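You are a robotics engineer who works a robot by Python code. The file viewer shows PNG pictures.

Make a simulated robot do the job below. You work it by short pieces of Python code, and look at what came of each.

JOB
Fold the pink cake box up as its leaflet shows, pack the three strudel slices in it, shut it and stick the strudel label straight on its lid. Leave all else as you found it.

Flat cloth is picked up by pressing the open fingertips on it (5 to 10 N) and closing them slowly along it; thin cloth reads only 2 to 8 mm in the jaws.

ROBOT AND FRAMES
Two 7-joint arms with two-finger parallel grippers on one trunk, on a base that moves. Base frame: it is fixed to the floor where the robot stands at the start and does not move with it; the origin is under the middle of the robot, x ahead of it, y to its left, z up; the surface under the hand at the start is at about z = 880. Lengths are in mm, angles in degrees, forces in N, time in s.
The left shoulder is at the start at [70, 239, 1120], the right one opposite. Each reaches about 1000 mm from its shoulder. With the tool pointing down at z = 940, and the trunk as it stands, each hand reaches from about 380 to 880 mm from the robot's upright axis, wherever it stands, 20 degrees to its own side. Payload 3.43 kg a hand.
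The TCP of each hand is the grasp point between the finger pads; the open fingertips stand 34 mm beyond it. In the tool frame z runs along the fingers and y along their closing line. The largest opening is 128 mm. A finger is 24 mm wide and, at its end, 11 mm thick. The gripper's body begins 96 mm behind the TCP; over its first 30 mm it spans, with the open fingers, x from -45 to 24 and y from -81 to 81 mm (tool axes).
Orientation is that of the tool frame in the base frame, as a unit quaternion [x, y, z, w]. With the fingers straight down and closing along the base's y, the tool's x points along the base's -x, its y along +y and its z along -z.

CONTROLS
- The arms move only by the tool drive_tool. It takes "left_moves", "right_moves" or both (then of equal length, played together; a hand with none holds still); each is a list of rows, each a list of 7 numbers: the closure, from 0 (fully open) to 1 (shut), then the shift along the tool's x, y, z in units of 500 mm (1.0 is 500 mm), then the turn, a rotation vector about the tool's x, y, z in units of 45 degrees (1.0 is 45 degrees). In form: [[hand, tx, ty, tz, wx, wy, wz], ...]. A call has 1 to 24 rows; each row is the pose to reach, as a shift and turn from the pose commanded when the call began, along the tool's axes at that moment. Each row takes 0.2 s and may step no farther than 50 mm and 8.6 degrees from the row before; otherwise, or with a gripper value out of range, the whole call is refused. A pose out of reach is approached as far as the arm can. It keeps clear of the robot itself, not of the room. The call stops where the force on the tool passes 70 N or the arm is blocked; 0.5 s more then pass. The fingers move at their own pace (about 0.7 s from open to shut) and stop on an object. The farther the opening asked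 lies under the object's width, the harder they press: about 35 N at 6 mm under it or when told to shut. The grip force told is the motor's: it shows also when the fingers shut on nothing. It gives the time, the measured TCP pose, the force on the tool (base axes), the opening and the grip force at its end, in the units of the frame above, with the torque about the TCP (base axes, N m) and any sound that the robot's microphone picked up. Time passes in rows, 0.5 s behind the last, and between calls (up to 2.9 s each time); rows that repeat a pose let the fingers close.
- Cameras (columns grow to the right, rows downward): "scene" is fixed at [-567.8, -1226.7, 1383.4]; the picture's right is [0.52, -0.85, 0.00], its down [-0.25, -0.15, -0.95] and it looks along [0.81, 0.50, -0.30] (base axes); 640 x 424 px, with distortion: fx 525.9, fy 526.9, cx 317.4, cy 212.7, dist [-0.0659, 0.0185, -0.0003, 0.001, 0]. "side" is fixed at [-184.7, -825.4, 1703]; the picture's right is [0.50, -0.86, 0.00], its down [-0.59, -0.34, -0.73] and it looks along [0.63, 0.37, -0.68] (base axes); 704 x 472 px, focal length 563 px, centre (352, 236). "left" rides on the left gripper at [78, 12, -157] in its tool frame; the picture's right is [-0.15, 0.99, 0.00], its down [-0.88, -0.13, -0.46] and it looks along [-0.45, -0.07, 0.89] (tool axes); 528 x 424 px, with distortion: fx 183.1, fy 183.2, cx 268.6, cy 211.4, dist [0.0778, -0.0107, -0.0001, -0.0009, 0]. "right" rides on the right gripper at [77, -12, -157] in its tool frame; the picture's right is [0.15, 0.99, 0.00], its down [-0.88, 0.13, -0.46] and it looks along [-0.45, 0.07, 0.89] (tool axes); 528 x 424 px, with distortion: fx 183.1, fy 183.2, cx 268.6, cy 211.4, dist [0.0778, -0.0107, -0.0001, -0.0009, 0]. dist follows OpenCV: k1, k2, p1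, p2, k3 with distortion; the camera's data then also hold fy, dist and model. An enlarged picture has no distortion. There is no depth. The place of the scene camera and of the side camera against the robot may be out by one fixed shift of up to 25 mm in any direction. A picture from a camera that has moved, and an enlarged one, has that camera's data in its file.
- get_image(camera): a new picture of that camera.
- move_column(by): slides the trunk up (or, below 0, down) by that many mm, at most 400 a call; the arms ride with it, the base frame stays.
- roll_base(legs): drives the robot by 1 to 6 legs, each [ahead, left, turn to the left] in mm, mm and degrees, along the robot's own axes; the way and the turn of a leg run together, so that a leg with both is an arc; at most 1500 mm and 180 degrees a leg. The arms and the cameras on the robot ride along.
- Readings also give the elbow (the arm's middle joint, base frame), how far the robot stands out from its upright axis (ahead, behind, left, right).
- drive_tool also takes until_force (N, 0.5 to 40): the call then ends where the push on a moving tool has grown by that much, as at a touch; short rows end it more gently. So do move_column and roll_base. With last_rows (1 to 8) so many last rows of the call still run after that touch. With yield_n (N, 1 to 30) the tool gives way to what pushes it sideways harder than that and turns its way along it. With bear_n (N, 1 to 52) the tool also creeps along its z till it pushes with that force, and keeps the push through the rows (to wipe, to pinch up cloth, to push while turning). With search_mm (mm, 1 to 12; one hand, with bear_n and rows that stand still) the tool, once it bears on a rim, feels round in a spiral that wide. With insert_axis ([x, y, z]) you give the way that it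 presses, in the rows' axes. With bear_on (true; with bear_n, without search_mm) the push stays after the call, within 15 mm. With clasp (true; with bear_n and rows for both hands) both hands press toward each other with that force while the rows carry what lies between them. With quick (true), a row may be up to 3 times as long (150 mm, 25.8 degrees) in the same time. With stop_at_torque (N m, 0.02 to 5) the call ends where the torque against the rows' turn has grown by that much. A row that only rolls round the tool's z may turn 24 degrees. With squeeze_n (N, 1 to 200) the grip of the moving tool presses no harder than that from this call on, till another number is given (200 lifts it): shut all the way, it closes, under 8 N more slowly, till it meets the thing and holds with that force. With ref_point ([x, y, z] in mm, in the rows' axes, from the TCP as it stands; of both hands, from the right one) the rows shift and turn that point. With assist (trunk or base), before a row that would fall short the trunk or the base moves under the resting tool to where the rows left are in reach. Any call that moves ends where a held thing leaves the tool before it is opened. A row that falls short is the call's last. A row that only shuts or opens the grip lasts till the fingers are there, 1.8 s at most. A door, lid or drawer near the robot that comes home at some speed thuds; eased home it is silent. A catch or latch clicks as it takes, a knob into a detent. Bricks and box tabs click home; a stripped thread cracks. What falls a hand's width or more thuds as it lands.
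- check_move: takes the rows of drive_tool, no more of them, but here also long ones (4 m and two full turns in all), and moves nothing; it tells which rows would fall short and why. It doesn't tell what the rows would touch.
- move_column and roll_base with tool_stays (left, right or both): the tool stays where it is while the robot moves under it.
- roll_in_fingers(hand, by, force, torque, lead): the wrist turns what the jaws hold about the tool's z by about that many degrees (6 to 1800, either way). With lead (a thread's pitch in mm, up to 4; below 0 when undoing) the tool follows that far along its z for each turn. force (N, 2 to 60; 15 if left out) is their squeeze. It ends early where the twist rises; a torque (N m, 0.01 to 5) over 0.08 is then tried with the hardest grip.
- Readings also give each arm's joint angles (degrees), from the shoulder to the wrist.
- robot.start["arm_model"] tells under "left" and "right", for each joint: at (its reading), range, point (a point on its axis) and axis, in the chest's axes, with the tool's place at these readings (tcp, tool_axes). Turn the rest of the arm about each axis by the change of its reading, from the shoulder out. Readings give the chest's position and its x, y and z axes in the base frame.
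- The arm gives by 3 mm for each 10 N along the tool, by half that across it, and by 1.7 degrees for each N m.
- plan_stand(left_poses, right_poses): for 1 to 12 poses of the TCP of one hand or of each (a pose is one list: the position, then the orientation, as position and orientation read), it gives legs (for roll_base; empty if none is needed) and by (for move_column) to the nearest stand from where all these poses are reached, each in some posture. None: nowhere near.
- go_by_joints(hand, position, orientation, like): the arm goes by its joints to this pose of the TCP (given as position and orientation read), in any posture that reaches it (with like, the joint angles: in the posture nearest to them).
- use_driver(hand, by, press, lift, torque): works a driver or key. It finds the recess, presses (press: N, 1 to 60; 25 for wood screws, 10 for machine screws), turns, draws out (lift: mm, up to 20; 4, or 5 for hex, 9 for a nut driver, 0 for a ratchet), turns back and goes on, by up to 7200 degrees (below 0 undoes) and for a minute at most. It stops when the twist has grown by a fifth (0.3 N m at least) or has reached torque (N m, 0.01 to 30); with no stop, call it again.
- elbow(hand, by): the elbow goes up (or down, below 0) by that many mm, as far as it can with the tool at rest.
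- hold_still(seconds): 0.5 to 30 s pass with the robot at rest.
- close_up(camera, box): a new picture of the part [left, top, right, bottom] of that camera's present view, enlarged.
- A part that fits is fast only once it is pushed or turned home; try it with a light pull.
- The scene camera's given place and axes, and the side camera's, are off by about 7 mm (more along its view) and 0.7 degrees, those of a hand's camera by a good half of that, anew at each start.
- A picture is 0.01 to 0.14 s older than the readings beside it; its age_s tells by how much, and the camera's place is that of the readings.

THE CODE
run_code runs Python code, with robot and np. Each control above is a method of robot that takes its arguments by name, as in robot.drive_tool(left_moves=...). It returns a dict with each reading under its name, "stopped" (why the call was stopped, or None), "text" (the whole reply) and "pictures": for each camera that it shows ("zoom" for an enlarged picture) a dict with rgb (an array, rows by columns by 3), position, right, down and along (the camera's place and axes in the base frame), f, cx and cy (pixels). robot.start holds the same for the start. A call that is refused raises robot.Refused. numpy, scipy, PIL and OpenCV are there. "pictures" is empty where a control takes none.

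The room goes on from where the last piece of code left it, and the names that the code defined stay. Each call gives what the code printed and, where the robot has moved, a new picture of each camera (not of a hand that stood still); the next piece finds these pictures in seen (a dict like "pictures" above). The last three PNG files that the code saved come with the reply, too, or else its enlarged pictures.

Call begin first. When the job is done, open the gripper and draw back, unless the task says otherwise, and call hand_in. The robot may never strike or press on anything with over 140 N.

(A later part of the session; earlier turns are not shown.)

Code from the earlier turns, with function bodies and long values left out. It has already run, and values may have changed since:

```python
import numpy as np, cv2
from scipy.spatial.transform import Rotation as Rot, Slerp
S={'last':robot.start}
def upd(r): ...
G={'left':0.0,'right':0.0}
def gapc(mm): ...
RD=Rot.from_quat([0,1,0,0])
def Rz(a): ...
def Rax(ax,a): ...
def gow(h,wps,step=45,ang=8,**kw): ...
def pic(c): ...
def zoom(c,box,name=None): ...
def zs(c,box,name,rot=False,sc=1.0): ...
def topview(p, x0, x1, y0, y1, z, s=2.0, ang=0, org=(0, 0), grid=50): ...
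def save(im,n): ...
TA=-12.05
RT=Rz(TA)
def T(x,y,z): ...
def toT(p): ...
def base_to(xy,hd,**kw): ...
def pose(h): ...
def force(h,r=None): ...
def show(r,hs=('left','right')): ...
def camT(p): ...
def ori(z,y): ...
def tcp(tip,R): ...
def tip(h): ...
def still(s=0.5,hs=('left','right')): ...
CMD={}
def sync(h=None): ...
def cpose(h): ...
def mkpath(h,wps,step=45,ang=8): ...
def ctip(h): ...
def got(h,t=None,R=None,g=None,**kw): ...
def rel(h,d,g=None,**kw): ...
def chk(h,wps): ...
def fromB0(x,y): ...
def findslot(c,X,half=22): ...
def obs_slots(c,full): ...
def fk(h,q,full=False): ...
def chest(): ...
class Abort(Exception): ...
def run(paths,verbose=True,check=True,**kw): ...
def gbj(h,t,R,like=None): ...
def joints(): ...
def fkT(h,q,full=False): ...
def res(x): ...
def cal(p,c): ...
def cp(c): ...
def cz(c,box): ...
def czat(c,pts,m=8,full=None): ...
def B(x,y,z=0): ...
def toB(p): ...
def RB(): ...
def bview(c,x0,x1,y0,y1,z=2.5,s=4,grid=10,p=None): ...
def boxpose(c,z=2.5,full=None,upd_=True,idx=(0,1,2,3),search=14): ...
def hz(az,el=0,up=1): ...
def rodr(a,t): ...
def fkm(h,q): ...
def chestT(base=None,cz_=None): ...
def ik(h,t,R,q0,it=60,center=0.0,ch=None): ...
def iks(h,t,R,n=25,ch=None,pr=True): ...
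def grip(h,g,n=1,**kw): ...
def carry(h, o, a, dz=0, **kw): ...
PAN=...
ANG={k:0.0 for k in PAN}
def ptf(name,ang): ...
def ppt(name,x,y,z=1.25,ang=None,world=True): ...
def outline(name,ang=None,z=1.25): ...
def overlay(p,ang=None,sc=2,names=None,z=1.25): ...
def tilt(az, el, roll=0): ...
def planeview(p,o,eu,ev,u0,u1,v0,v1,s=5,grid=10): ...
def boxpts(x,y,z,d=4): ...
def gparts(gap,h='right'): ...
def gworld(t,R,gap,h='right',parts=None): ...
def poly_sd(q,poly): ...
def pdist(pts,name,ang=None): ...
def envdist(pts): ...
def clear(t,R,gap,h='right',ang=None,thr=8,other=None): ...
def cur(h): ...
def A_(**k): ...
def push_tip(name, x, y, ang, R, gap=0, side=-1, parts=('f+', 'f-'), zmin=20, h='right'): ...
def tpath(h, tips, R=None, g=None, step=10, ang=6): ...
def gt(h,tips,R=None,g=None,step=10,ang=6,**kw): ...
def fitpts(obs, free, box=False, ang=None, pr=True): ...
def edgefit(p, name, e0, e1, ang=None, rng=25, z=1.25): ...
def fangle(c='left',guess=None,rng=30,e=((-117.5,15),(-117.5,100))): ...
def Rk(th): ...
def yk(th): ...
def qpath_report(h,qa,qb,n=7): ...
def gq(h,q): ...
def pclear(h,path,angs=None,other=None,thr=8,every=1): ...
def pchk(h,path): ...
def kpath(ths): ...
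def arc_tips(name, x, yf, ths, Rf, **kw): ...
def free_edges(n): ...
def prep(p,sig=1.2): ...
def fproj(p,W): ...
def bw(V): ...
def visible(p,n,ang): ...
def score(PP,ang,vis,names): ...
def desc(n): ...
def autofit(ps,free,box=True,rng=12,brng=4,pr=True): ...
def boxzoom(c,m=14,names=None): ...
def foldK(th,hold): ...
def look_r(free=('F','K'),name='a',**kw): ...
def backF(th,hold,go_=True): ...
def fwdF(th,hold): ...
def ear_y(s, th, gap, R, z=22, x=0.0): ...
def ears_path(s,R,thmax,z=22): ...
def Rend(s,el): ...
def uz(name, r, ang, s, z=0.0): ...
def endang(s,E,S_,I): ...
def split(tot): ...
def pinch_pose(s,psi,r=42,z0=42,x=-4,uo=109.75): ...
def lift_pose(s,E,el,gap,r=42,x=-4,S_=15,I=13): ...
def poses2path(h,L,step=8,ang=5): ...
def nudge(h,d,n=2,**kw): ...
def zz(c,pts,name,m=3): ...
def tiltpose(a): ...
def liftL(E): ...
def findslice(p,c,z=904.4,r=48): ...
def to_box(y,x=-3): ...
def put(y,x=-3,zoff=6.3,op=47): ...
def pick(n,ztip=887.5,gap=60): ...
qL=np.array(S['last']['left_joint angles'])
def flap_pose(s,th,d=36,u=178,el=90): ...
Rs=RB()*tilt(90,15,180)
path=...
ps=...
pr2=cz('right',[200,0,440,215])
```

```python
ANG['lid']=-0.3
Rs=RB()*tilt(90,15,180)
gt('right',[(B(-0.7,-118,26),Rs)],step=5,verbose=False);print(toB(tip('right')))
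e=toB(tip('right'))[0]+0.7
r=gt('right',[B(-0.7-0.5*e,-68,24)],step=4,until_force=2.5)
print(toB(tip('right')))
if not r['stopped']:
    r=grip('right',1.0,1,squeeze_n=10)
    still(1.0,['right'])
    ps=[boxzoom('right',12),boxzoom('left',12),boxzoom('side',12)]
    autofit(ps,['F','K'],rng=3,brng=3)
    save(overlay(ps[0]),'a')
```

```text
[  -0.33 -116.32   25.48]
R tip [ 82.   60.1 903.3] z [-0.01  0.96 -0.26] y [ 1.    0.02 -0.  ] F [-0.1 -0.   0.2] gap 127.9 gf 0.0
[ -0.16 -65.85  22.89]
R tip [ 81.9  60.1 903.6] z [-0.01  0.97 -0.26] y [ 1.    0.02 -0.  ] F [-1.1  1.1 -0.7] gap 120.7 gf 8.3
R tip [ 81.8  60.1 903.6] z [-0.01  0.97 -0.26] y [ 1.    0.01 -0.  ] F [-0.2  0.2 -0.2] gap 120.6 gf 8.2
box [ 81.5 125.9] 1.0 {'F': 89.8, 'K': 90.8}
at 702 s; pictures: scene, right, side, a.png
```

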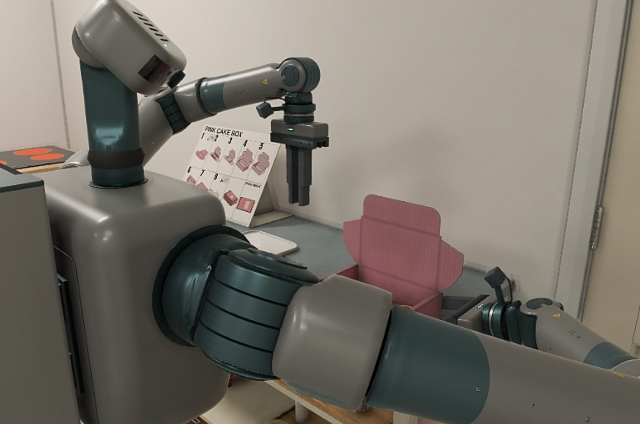

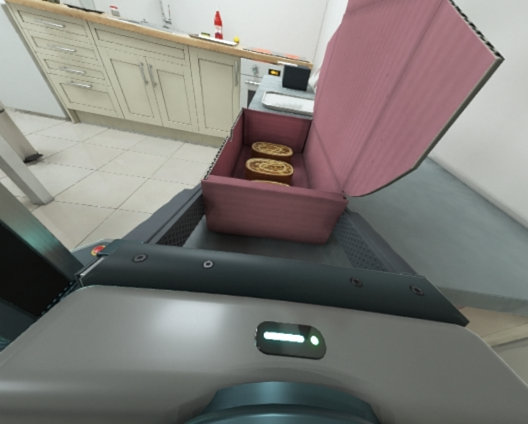

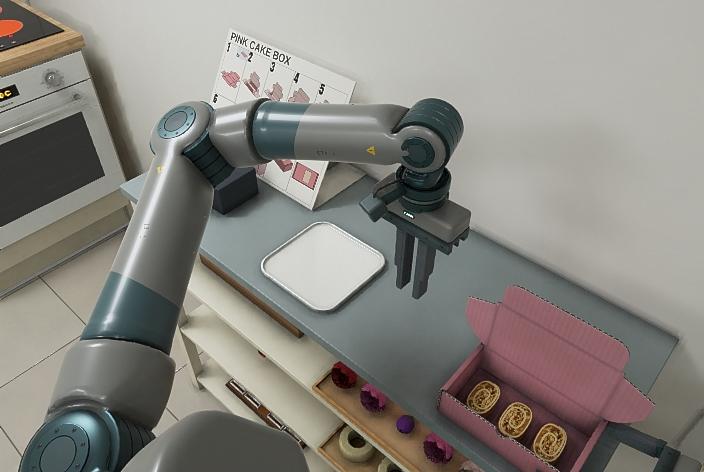

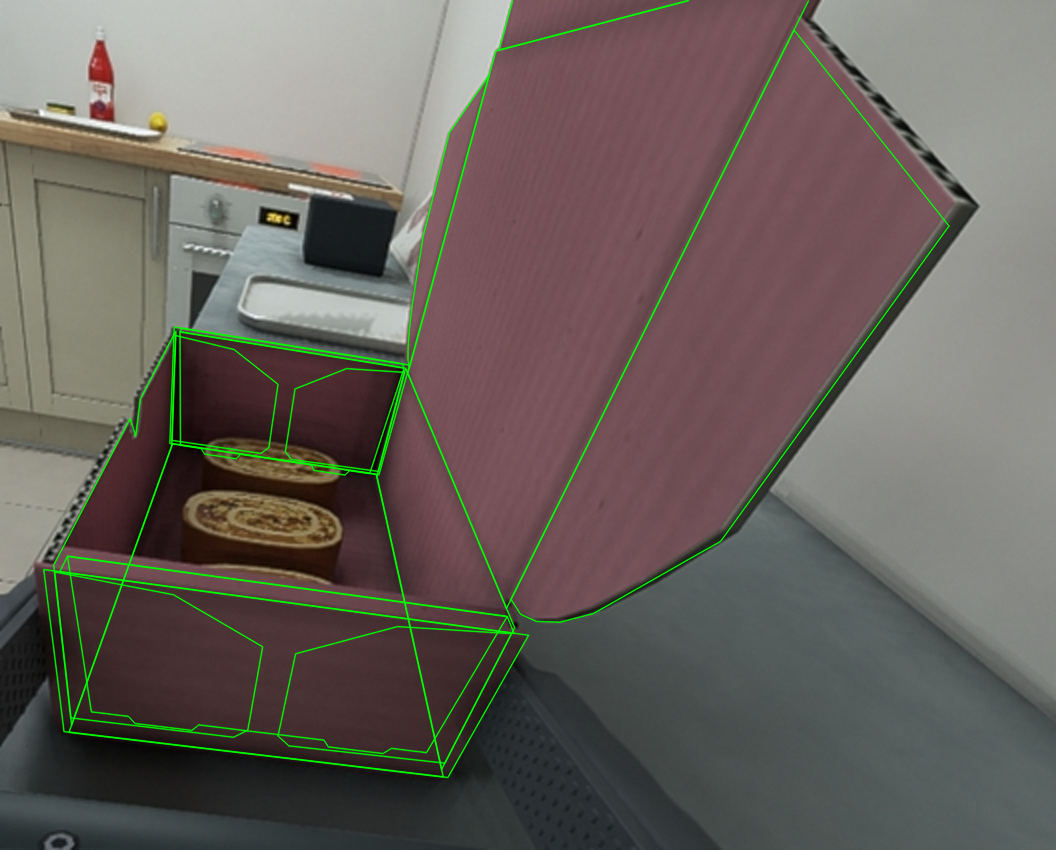

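```python
ANG.update(K=90.3,F=89.8,lid=-0.3)
P,R=flap_pose(1,0,d=35)
path=tpath('left',[(B(20,175,200),RB()*Rz(60)*RD,gapc(30)),(P+[0,0,60],R),P],step=15,ang=7)
pclear('left',path,thr=8,every=2,other=cur('right'))
run({'left':path},until_force=None) if False else run({'left':path})
still(0.5,['left'])
print(toB(tip('left')),toB(P))
p=boxzoom('left',14,['dL','EL','K'])
save(overlay(p),'a')
```

```text
L tip [136.3 261.  999.4] z [-0. -0. -1.] y [-1.   -0.02  0.  ] F [-0.8  0.1 -0.3] gap 30.4 gf 0.1
L tip [136.3 261.1 999.4] z [-0. -0. -1.] y [-1.   -0.02  0.  ] F [-0.9 -0.5 -0.2] gap 30.4 gf 0.1
[ 57.19 134.21 119.  ] [ 58.49 132.3  120.45]
at 707 s; pictures: scene, left, side, a.png
```

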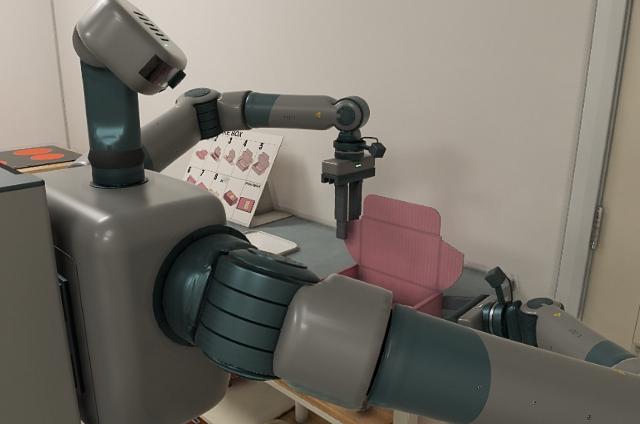

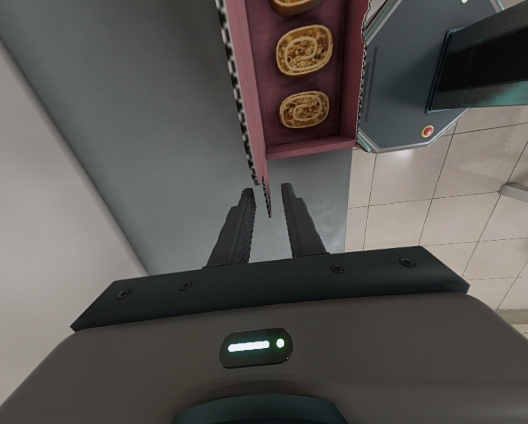

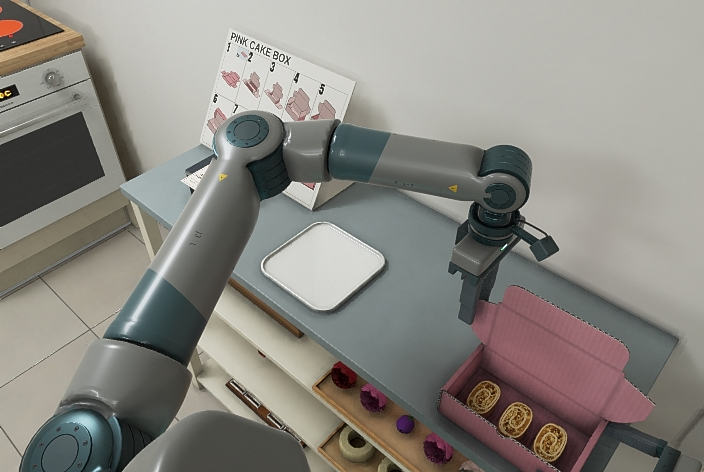

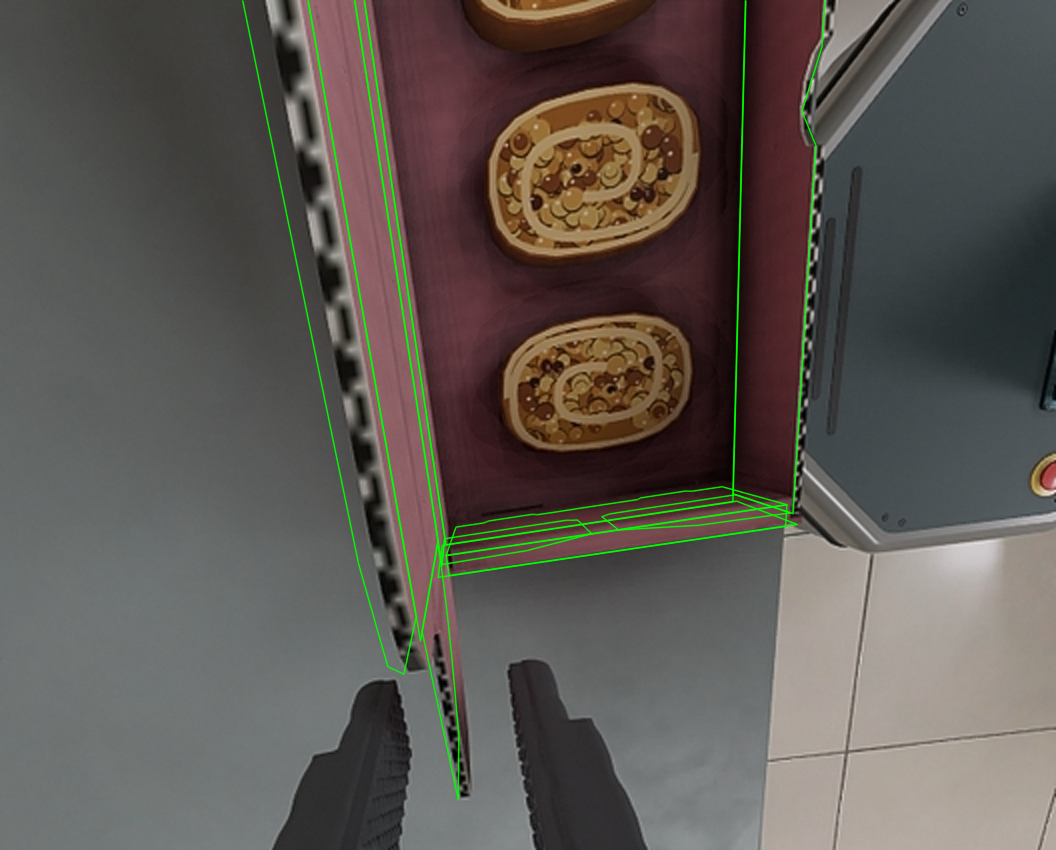

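```python
ANG.update(K=90.5,lid=0.3)
P,R=flap_pose(1,0,d=35)
gt('left',[(P,R)],step=3,verbose=False)
grip('left',1.0,1,squeeze_n=15)
still(0.6)
def swing(h,name,th0,th1,step=4,**kw):
    # rotate the holding hand about that panel's crease
    par,hp,ax,_=PAN[name];Rm,t=ptf(par,ANG)
    o=B(*(Rm@np.array([*hp,1.25])+t));a=RB().apply(Rm@np.array([*ax,0.]))
    p,R=CMD[h];n=int(np.ceil(abs(th1-th0)/step));path=[]
    for k in range(1,n+1):
        Q=Rot.from_rotvec(a*np.radians((th1-th0)*k/n));path.append((o+Q.apply(p-o),Q*R,G[h]))
    r=run({h:path},**kw);ANG[name]=th1;return r
swing('left','dL',0,50)
still(0.5)
print(toB(tip('left')),toB(flap_pose(1,50,35)[0]))
p=boxzoom('left',14,['dL','EL','K']);save(overlay(p),'a')
```

```text
L tip [135.4 260.9 999.8] z [ 0.01  0.   -1.  ] y [-1.   -0.02 -0.01] F [ 0.  -0.1 -0.5] gap 1.9 gf 20.3
L tip [135.  261.  999.9] z [ 0.02  0.   -1.  ] y [-1.   -0.02 -0.02] F [0.3 0.2 0.7] gap 1.9 gf 20.3
R tip [ 82.1  59.7 903.6] z [-0.02  0.96 -0.26] y [1.   0.02 0.  ] F [-0.3 -0.2  1.2] gap 120.6 gf 8.0
L tip [109.4 246.  999.2] z [ 0.01  0.   -1.  ] y [-0.63 -0.77 -0.01] F [-0.5  1.6 -0.3] gap 1.9 gf 20.6
L tip [109.4 245.9 999.2] z [ 0.01  0.   -1.  ] y [-0.63 -0.77 -0.01] F [-0.4  0.4  0.9] gap 1.9 gf 20.4
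R tip [ 82.4  59.7 903.7] z [-0.01  0.96 -0.26] y [ 1.    0.02 -0.  ] F [ 0.9 -0.1  0.3] gap 120.6 gf 8.1
[ 30.01 119.56 118.8 ] [ 30.63 119.8  120.07]
at 714 s; pictures: scene, left, side, a.png
```

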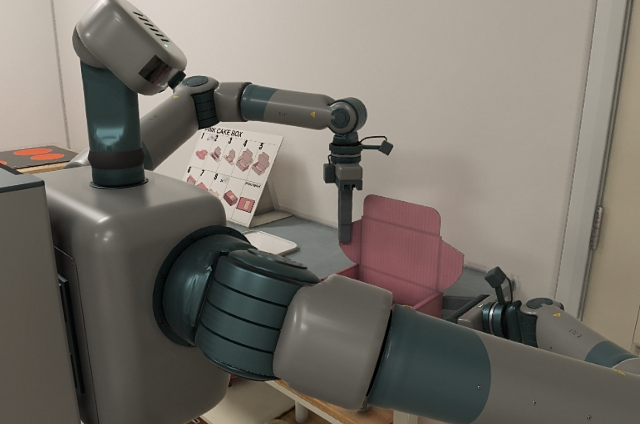

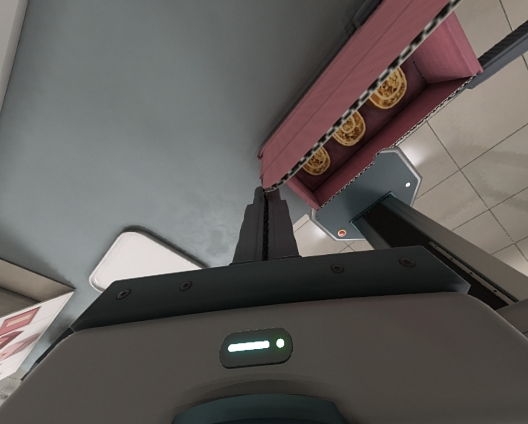

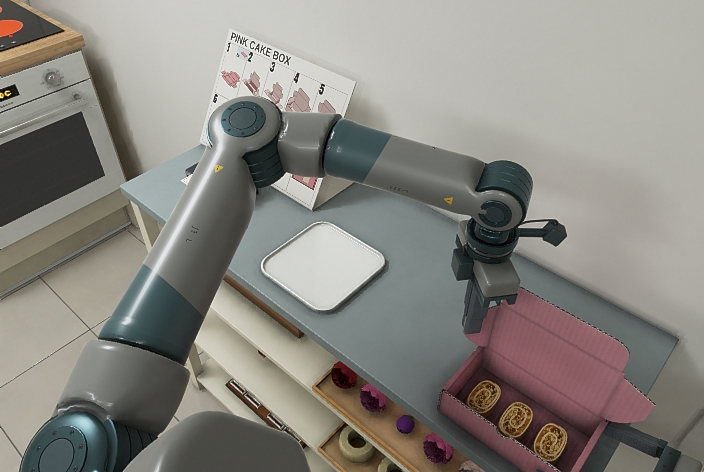

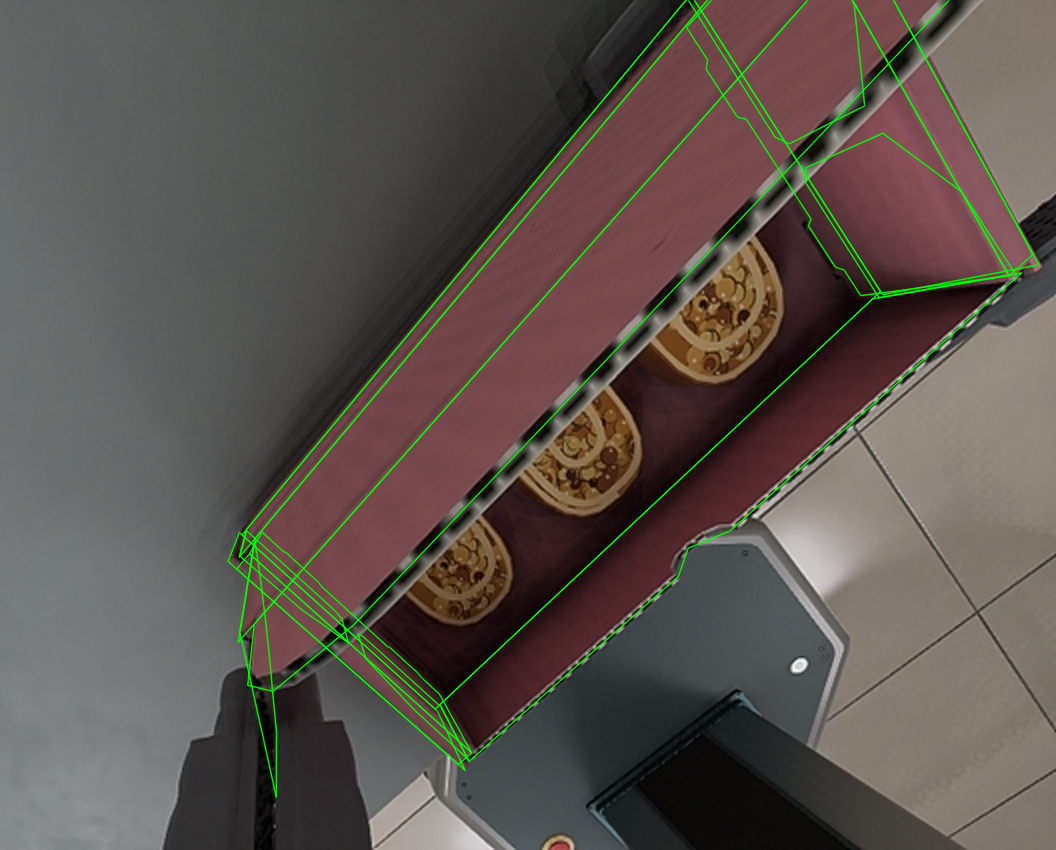

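```python
def tq(h):
    r=S['last'];k=[k for k in r if k.startswith(h) and 'torque' in k]
    return {x:np.round(RT.inv().apply(r[x]),3) for x in k}
swing('left','dL',50,113)
still(1.0);print(tq('left'))
still(7.0);print(tq('left'))
swing('left','dL',113,88)
still(1.0);print(tq('left'))
grip('left',gapc(24),3)
still(1.0,['left'])
ps=[boxzoom('right',12),boxzoom('left',12),boxzoom('side',12)]
autofit(ps,['dL'],rng=10,brng=2)
save(overlay(ps[2]),'a');save(overlay(ps[0]),'b')
```

```text
L tip [103.3 208.7 998.8] z [ 0.01 -0.   -1.  ] y [ 0.4  -0.92  0.  ] F [-3.2 -2.8 -0.4] gap 1.9 gf 20.3
L tip [103.4 208.7 998.8] z [ 0.01 -0.   -1.  ] y [ 0.4  -0.92  0.  ] F [-2.8 -3.   0. ] gap 1.9 gf 20.4
R tip [ 82.6  60.4 903.7] z [-0.01  0.97 -0.26] y [ 1.    0.01 -0.  ] F [2.1 2.7 0.6] gap 120.6 gf 8.3
{'left_ft_torque': array([-0.15,  0.24, -0.12])}
L tip [103.5 208.8 998.8] z [ 0.01 -0.   -1.  ] y [ 0.4  -0.92  0.  ] F [-3.1 -3.  -0.2] gap 1.9 gf 19.9
R tip [ 82.6  60.5 904.4] z [-0.01  0.97 -0.26] y [ 1.    0.01 -0.  ] F [2.4 3.1 0.7] gap 120.6 gf 8.3
{'left_ft_torque': array([-0.12,  0.26, -0.13])}
L tip [ 101.6  223.9 1000. ] z [ 0.01  0.   -1.  ] y [-0.02 -1.   -0.  ] F [-1.1 -3.5 -0.1] gap 1.9 gf 20.1
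L tip [ 101.6  223.9 1000. ] z [ 0.01  0.   -1.  ] y [-0.02 -1.   -0.  ] F [-1.2 -2.7  1.3] gap 1.9 gf 20.0
R tip [ 82.5  60.5 904.6] z [-0.01  0.97 -0.26] y [ 1.    0.01 -0.  ] F [1.8 1.6 0.2] gap 120.6 gf 7.4
{'left_ft_torque': array([ 0.02,  0.2 , -0.06])}
L tip [101.9 224.5 999.6] z [ 0.01  0.   -1.  ] y [-0.02 -1.   -0.  ] F [ 0.3 -0.4 -1.3] gap 24.0 gf 0.1
L tip [101.7 224.3 999.6] z [ 0.01  0.   -1.  ] y [-0.02 -1.   -0.  ] F [ 0.5 -0.2 -0.2] gap 24.0 gf 0.0
box [ 81.  126.4] 1.1 {'dL': 90.9}
at 731 s; pictures: scene, left, side, a.png, b.png
```

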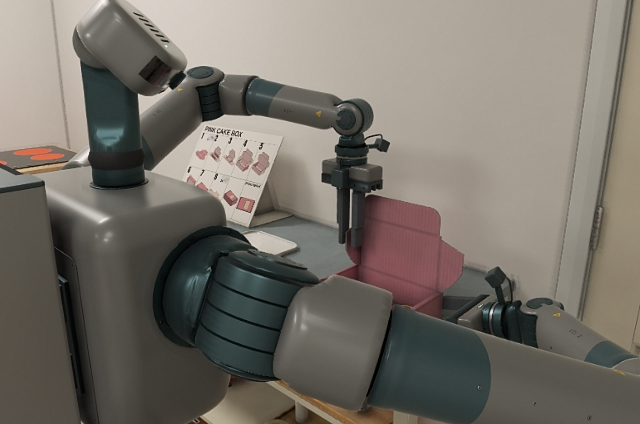

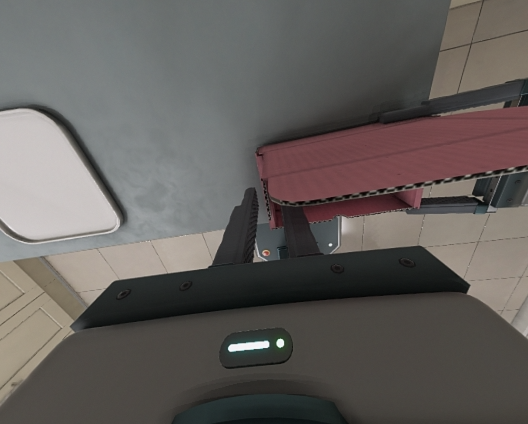

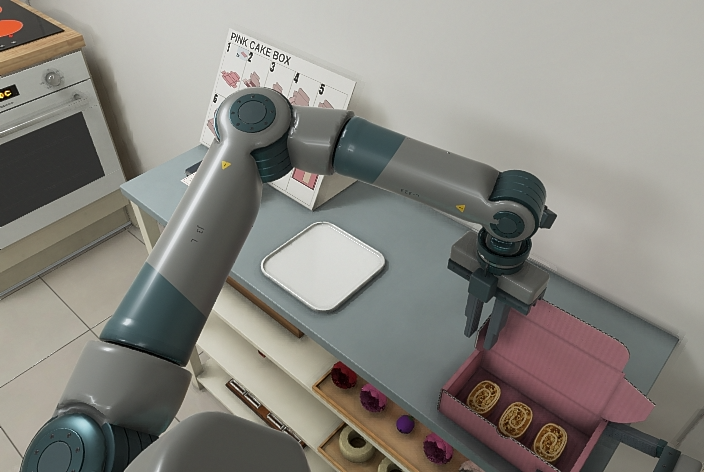

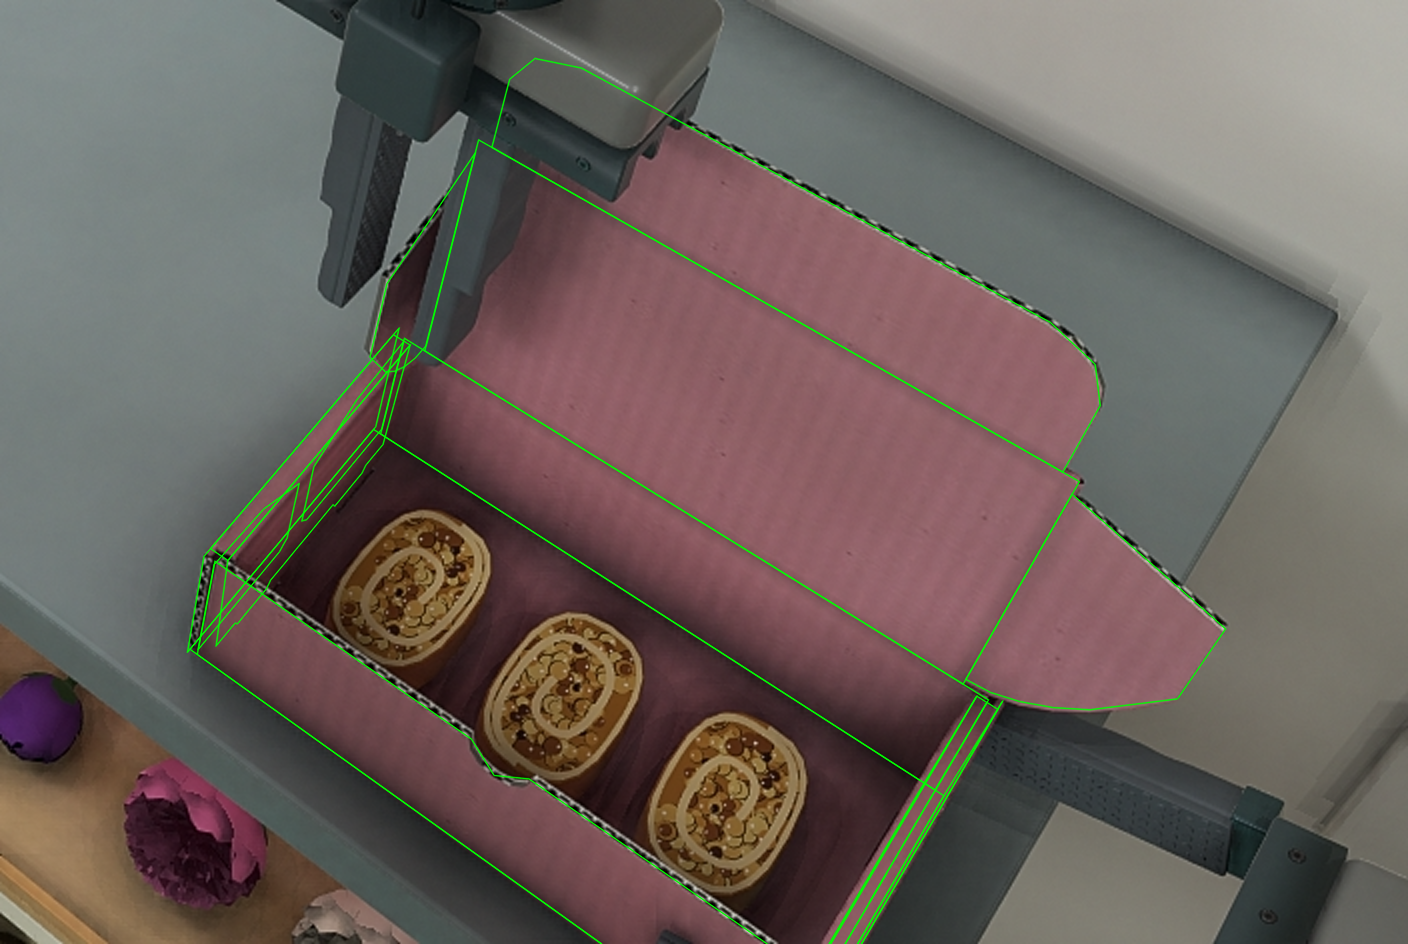

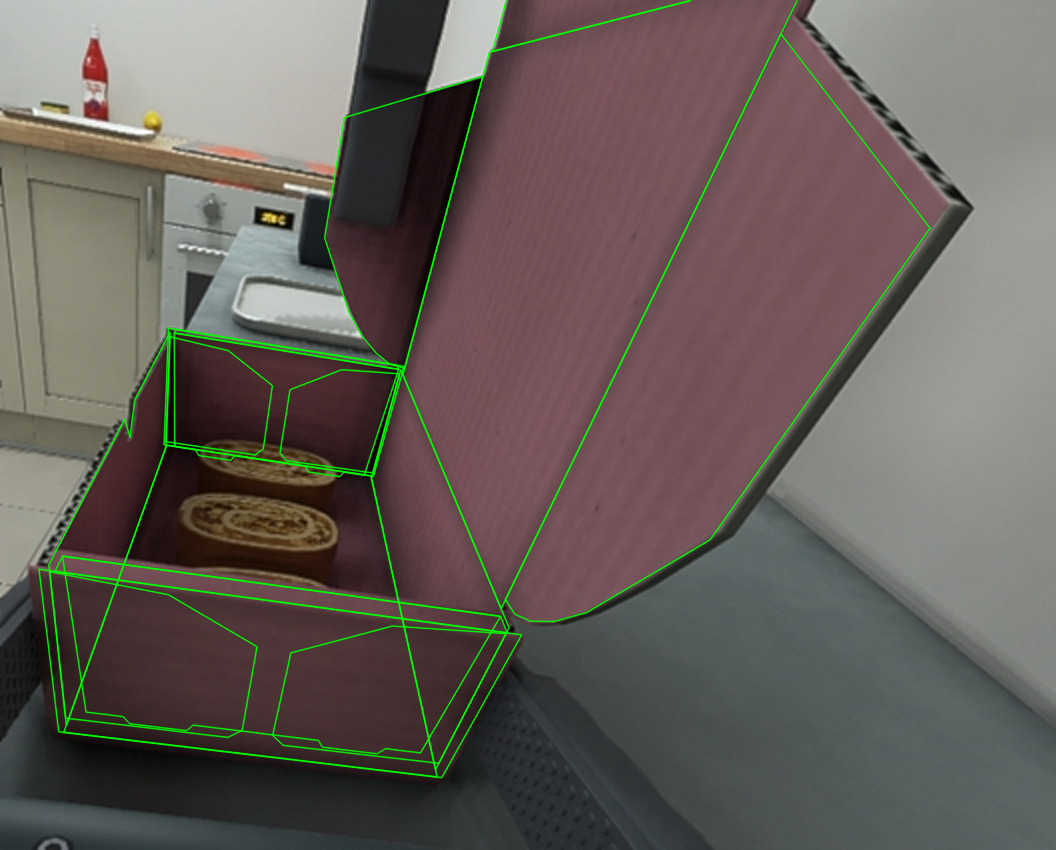

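```python
ANG.update(dL=89.5,lid=-0.3)
P,R=flap_pose(-1,0,d=35)
t=ctip('left')
path=tpath('left',[t+[0,0,65],(B(0,60,245),RB()*Rz(150)*RD,gapc(30)),(B(30,-133,245),R),P+[0,0,75],P],step=20,ang=7)
pclear('left',path,thr=8,every=2,other=cur('right'))
if pchk('left',path):
    run({'left':path})
    still(0.5,['left'])
    print(toB(tip('left')),toB(P))
    p=boxzoom('left',14,['dR','ER','K'])
    save(overlay(p),'a')
```

```text
every row is in reach
L tip [ 141.7   -5.6 1000.8] z [ 0.  0. -1.] y [-1.   -0.02 -0.  ] F [-0.7  0.7 -0.5] gap 30.3 gf 0.0
L tip [ 141.3   -5.9 1000.1] z [ 0. -0. -1.] y [-1.   -0.02 -0.  ] F [-0.6 -0.4  0.2] gap 30.3 gf 0.0
[  57.76 -133.35  119.7 ] [  58.08 -132.3   120.45]
at 737 s; pictures: scene, left, side, a.png
```

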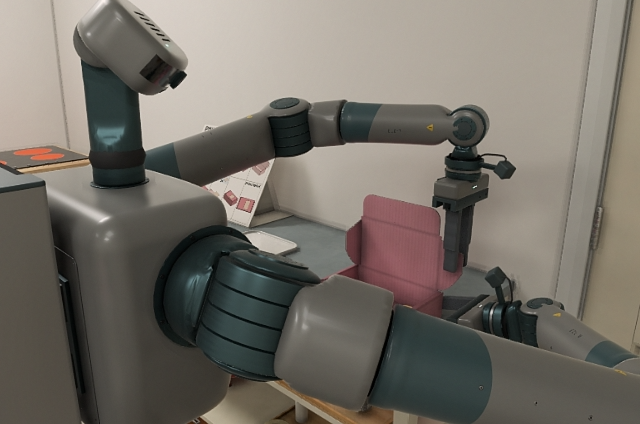

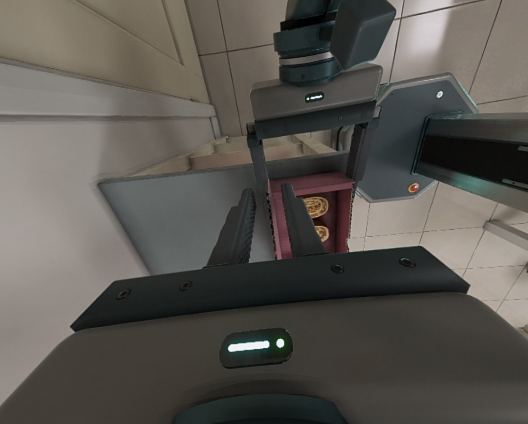

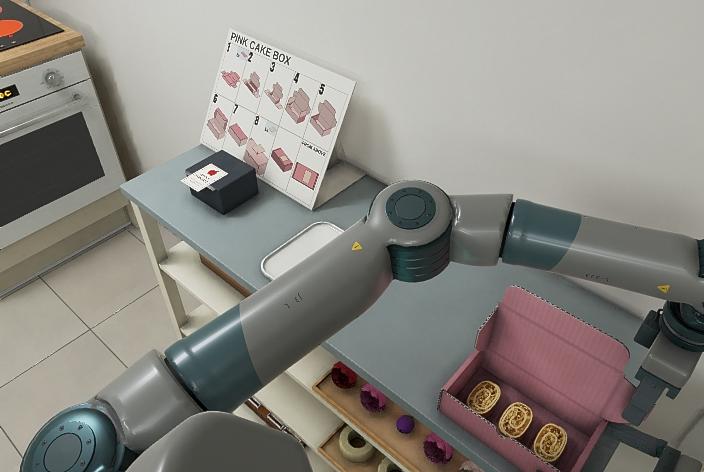

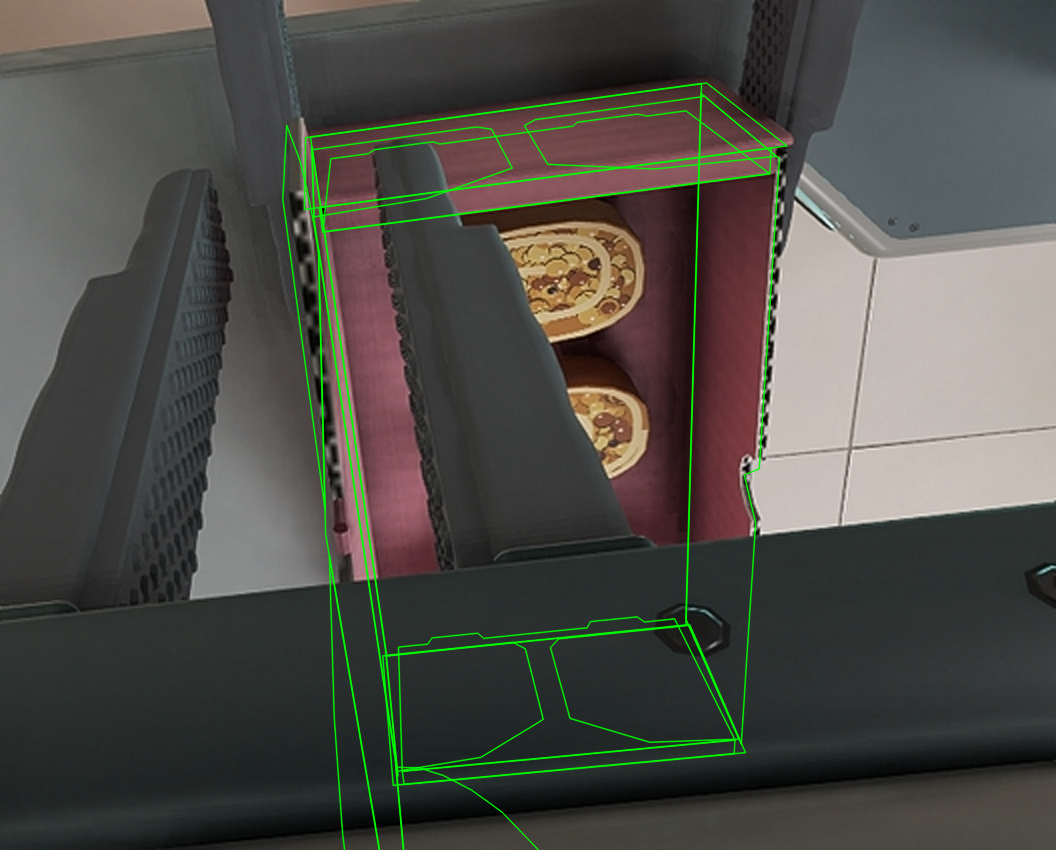

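```python
ANG.update(lid=0.8)
nudge('left',[-1.2,0,0],verbose=False)
grip('left',1.0,1,squeeze_n=15)
swing('left','dR',0,60)
swing('left','dR',60,112)
still(8.0);print(tq('left'))
swing('left','dR',112,88)
grip('left',gapc(24),3)
still(1.0,['left'])
ps=[boxzoom('right',12),boxzoom('left',12),boxzoom('side',12)]
autofit(ps,['dR','dL'],rng=8,brng=2)
save(overlay(ps[1]),'a');save(overlay(ps[0]),'b')
```

```text
L tip [ 140.4   -5.8 1000.5] z [ 0.  0. -1.] y [-1.   -0.02 -0.  ] F [ 1.5 -1.2  0.3] gap 2.5 gf 15.3
L tip [109.2  13.1 999.4] z [ 0.02  0.01 -1.  ] y [-0.51  0.86 -0.  ] F [ 2.3 -1.9 -0.7] gap 2.6 gf 15.3
L tip [105.4  43.5 999.9] z [ 0.04  0.01 -1.  ] y [0.35 0.94 0.02] F [ 1.8 -3.3  0.8] gap 2.6 gf 15.4
L tip [105.6  43.9 999.9] z [ 0.04  0.01 -1.  ] y [0.36 0.93 0.02] F [ 1.5 -3.9  0.1] gap 2.7 gf 15.9
R tip [ 82.2  60.4 903.3] z [-0.02  0.96 -0.26] y [1.   0.02 0.  ] F [-2.   3.9 -0.1] gap 120.5 gf 7.6
{'left_ft_torque': array([-0.23, -0.11, -0.06])}
L tip [ 103.6   28.5 1000. ] z [ 0.03  0.01 -1.  ] y [-0.05  1.    0.01] F [ 2.4 -3.   0.2] gap 2.8 gf 15.4
L tip [103.4  28.9 999.9] z [ 0.02  0.02 -1.  ] y [-0.06  1.    0.02] F [ 0.3 -1.1 -0.5] gap 23.7 gf 0.0
L tip [103.4  28.8 999.9] z [ 0.02  0.02 -1.  ] y [-0.06  1.    0.02] F [ 0.2 -0.2  0. ] gap 23.7 gf 0.0
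box [ 81.1 124.7] 1.2 {'dR': 89.6, 'dL': 88.7}
at 759 s; pictures: scene, left, side, a.png, b.png
```

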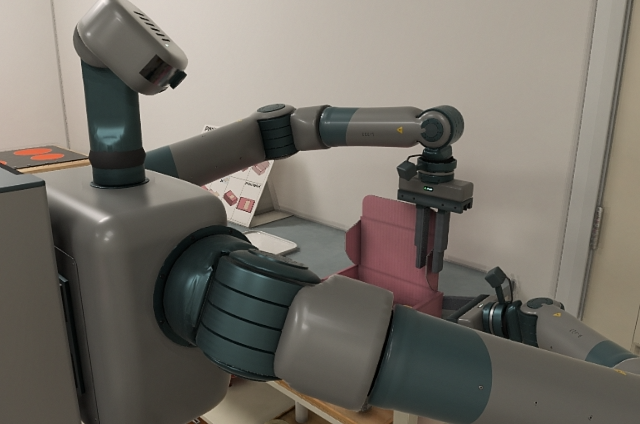

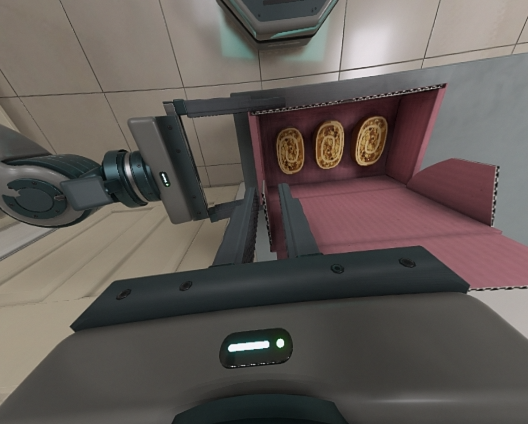

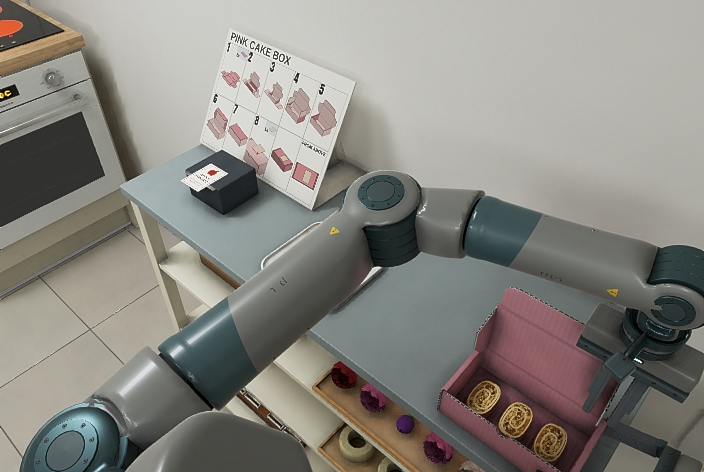

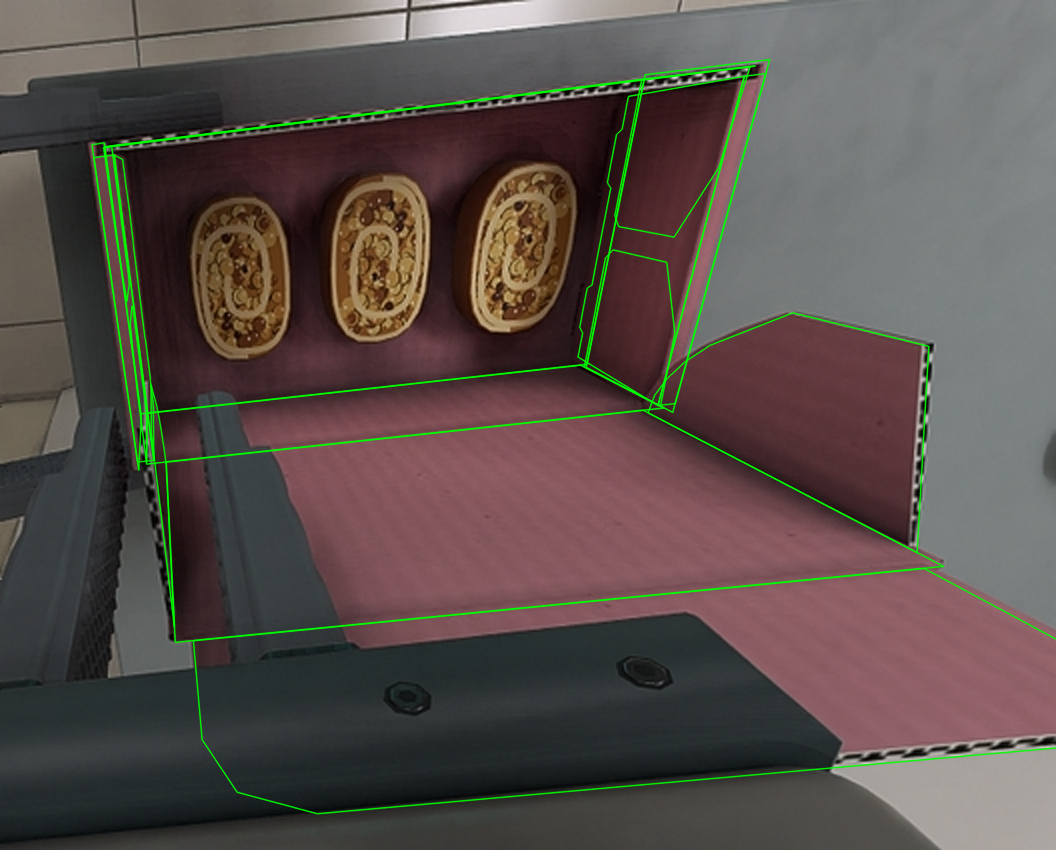

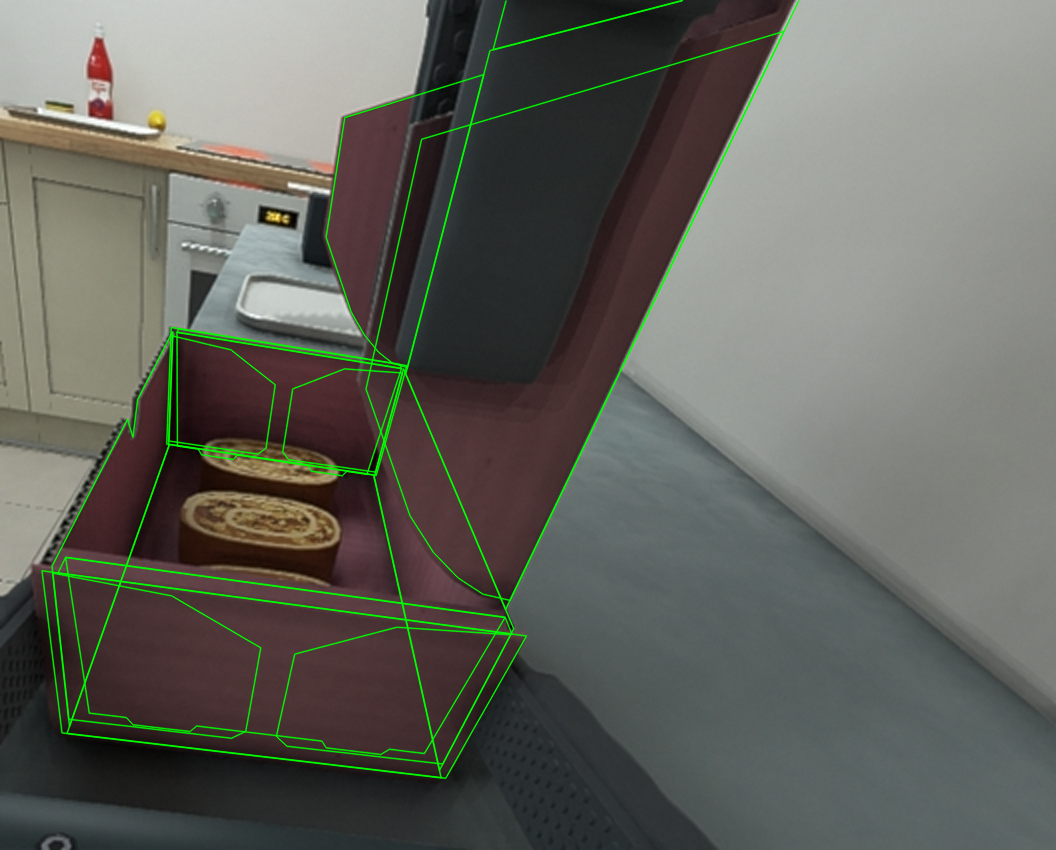

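```python
t=ctip('left')
gt('left',[(t+[0,0,65],RB()*RD),(B(-20,-40,250),RB()*RD)],step=15)
still(0.5,[])
ps=[boxzoom('right',12),boxzoom('left',12),boxzoom('side',12)]
autofit(ps,['dR','dL'],rng=5,brng=2)
save(overlay(ps[1]),'a')
def tuck_pose(th,roll,beta=20,d=33,y=58):
    a=A_(tuck=th);Rm,t=ptf('tuck',a)
    P=ppt('tuck',232+d,y,1.25,a);Rup=Rax([0,1,0],-90).as_matrix()
    return P,RB()*Rot.from_matrix(Rm@Rup.T)*tilt(-90,beta,roll)
for roll in(180,0):
    for th in(0,50,97):
        P,R=tuck_pose(th,roll);print(roll,th,np.round(toB(P)),np.round(R.apply([0,0,1]),2),clear(P,R,3,'left',A_(tuck=th),thr=12))
        iks('left',P,R,n=12)
```

```text
L tip [  61.9   85.  1130.2] z [ 0.  0. -1.] y [-0.02  1.    0.  ] F [ 0.3  1.  -0.3] gap 23.7 gf 0.0
box [ 80.2 124.9] 1.0 {'dR': 88.4, 'dL': 89.2}
180 0 [ 55.  58. 207.] [ 0.02 -0.94 -0.34] f+/tuck:0.2 f-/tuck:0.2
   [ 76.  45. -64. 100. -52.  52. -48.] margin 44 elb [ -98.  669. 1082.] wr [ 128.  437. 1180.]
   [ -60.  139.   49.  100.   16.   39. -102.] margin 6 elb [-110.  648. 1298.] wr [ 127.  437. 1180.]
   [ 126.   36. -142.  100. -150.  -42.   66.] margin 5 elb [-110.  622. 1335.] wr [ 128.  437. 1180.]
   [ 128.  -20.  147.  100.   96.  107. -146.] margin 0 elb [ -80.  258. 1378.] wr [ 127.  438. 1181.]
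180 50 [ 30.  58. 195.] [ 0.28 -0.93 -0.21] f+/tuck:0.2 f-/tuck:0.2
   [ 56.  47. -45. 119. -83.  41. -71.] margin 25 elb [-147.  683.  989.] wr [  33.  436. 1133.]
   [ 60.  49. -51. 119.  99. -37. 108.] margin 25 elb [-148.  695. 1012.] wr [  33.  436. 1133.]
   [ 75.  54. -73. 119. -69.  23. -79.] margin 25 elb [-148.  718. 1085.] wr [  33.  436. 1133.]
   [ 117.   49. -129.  119. -126.  -16.  -13.] margin 18 elb [-140.  694. 1266.] wr [  33.  436. 1133.]
180 97 [ 23.  58. 170.] [ 0.36 -0.93  0.05] f+/tuck:0.2 f+/dL:0.2 f-/tuck:0.2
   [  80.   56.  -96.  121. -115.  -12.  -85.] margin 23 elb [-155.  726. 1098.] wr [   6.  435. 1037.]
   [  34.   40.  -31.  121.  -85.   33. -128.] margin 23 elb [-204.  648.  879.] wr [   6.  435. 1037.]
   [ 32.  37. -27. 121.  93. -37.  53.] margin 23 elb [-206.  634.  864.] wr [   6.  435. 1037.]
   [ 77.  56. -91. 121.  58.  10. 101.] margin 23 elb [-159.  726. 1084.] wr [   6.  435. 1037.]
0 0 [ 55.  58. 207.] [ 0.02 -0.94 -0.34] f+/tuck:0.2 f-/tuck:0.2
   [ 94.  48. -91. 100. -30.  42. 116.] margin 44 elb [-105.  683. 1167.] wr [ 128.  437. 1180.]
   [ 60.  34. -35. 100. 109. -71. -37.] margin 44 elb [-87. 611. 985.] wr [ 128.  437. 1180.]
   [ 123.   39. -135.  100. -158.  -40. -108.] margin 6 elb [-110.  638. 1314.] wr [ 128.  437. 1180.]
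   [-55. 144.  40. 100.  28.  41.  67.] margin 3 elb [-110.  626. 1331.] wr [ 128.  437. 1180.]
0 50 [ 30.  58. 195.] [ 0.28 -0.93 -0.21] f+/tuck:0.2 f-/tuck:0.2
   [ 75.  54. -72. 119. -69.  23. 101.] margin 25 elb [-148.  718. 1084.] wr [  33.  436. 1133.]
   [ 48.  40. -32. 119.  92. -52. -70.] margin 25 elb [-145.  648.  938.] wr [  33.  436. 1133.]
   [  98.   55. -103.  119.  -26.   11.   63.] margin 25 elb [-145.  720. 1177.] wr [  33.  436. 1133.]
   [-55. 136.  39. 119.  70.  24. -26.] margin 11 elb [-136.  669. 1310.] wr [  33.  436. 1133.]
0 97 [ 23.  58. 170.] [ 0.36 -0.93  0.05] f+/tuck:0.2 f-/tuck:0.2 f-/dL:0.2
   [  85.   56. -102.  121. -109.  -15.   90.] margin 23 elb [-151.  724. 1115.] wr [   6.  435. 1037.]
   [ 49.  51. -55. 121. -68.  14.  41.] margin 23 elb [-186.  706.  971.] wr [   6.  435. 1037.]
   [  30.   33.  -22.  121.   91.  -42. -127.] margin 23 elb [-208.  612.  844.] wr [   6.  435. 1037.]
   [ 63.  55. -73. 121. -13.   6. -11.] margin 23 elb [-172.  722. 1031.] wr [   6.  435. 1037.]
at 762 s; pictures: scene, left, side, a.png
```

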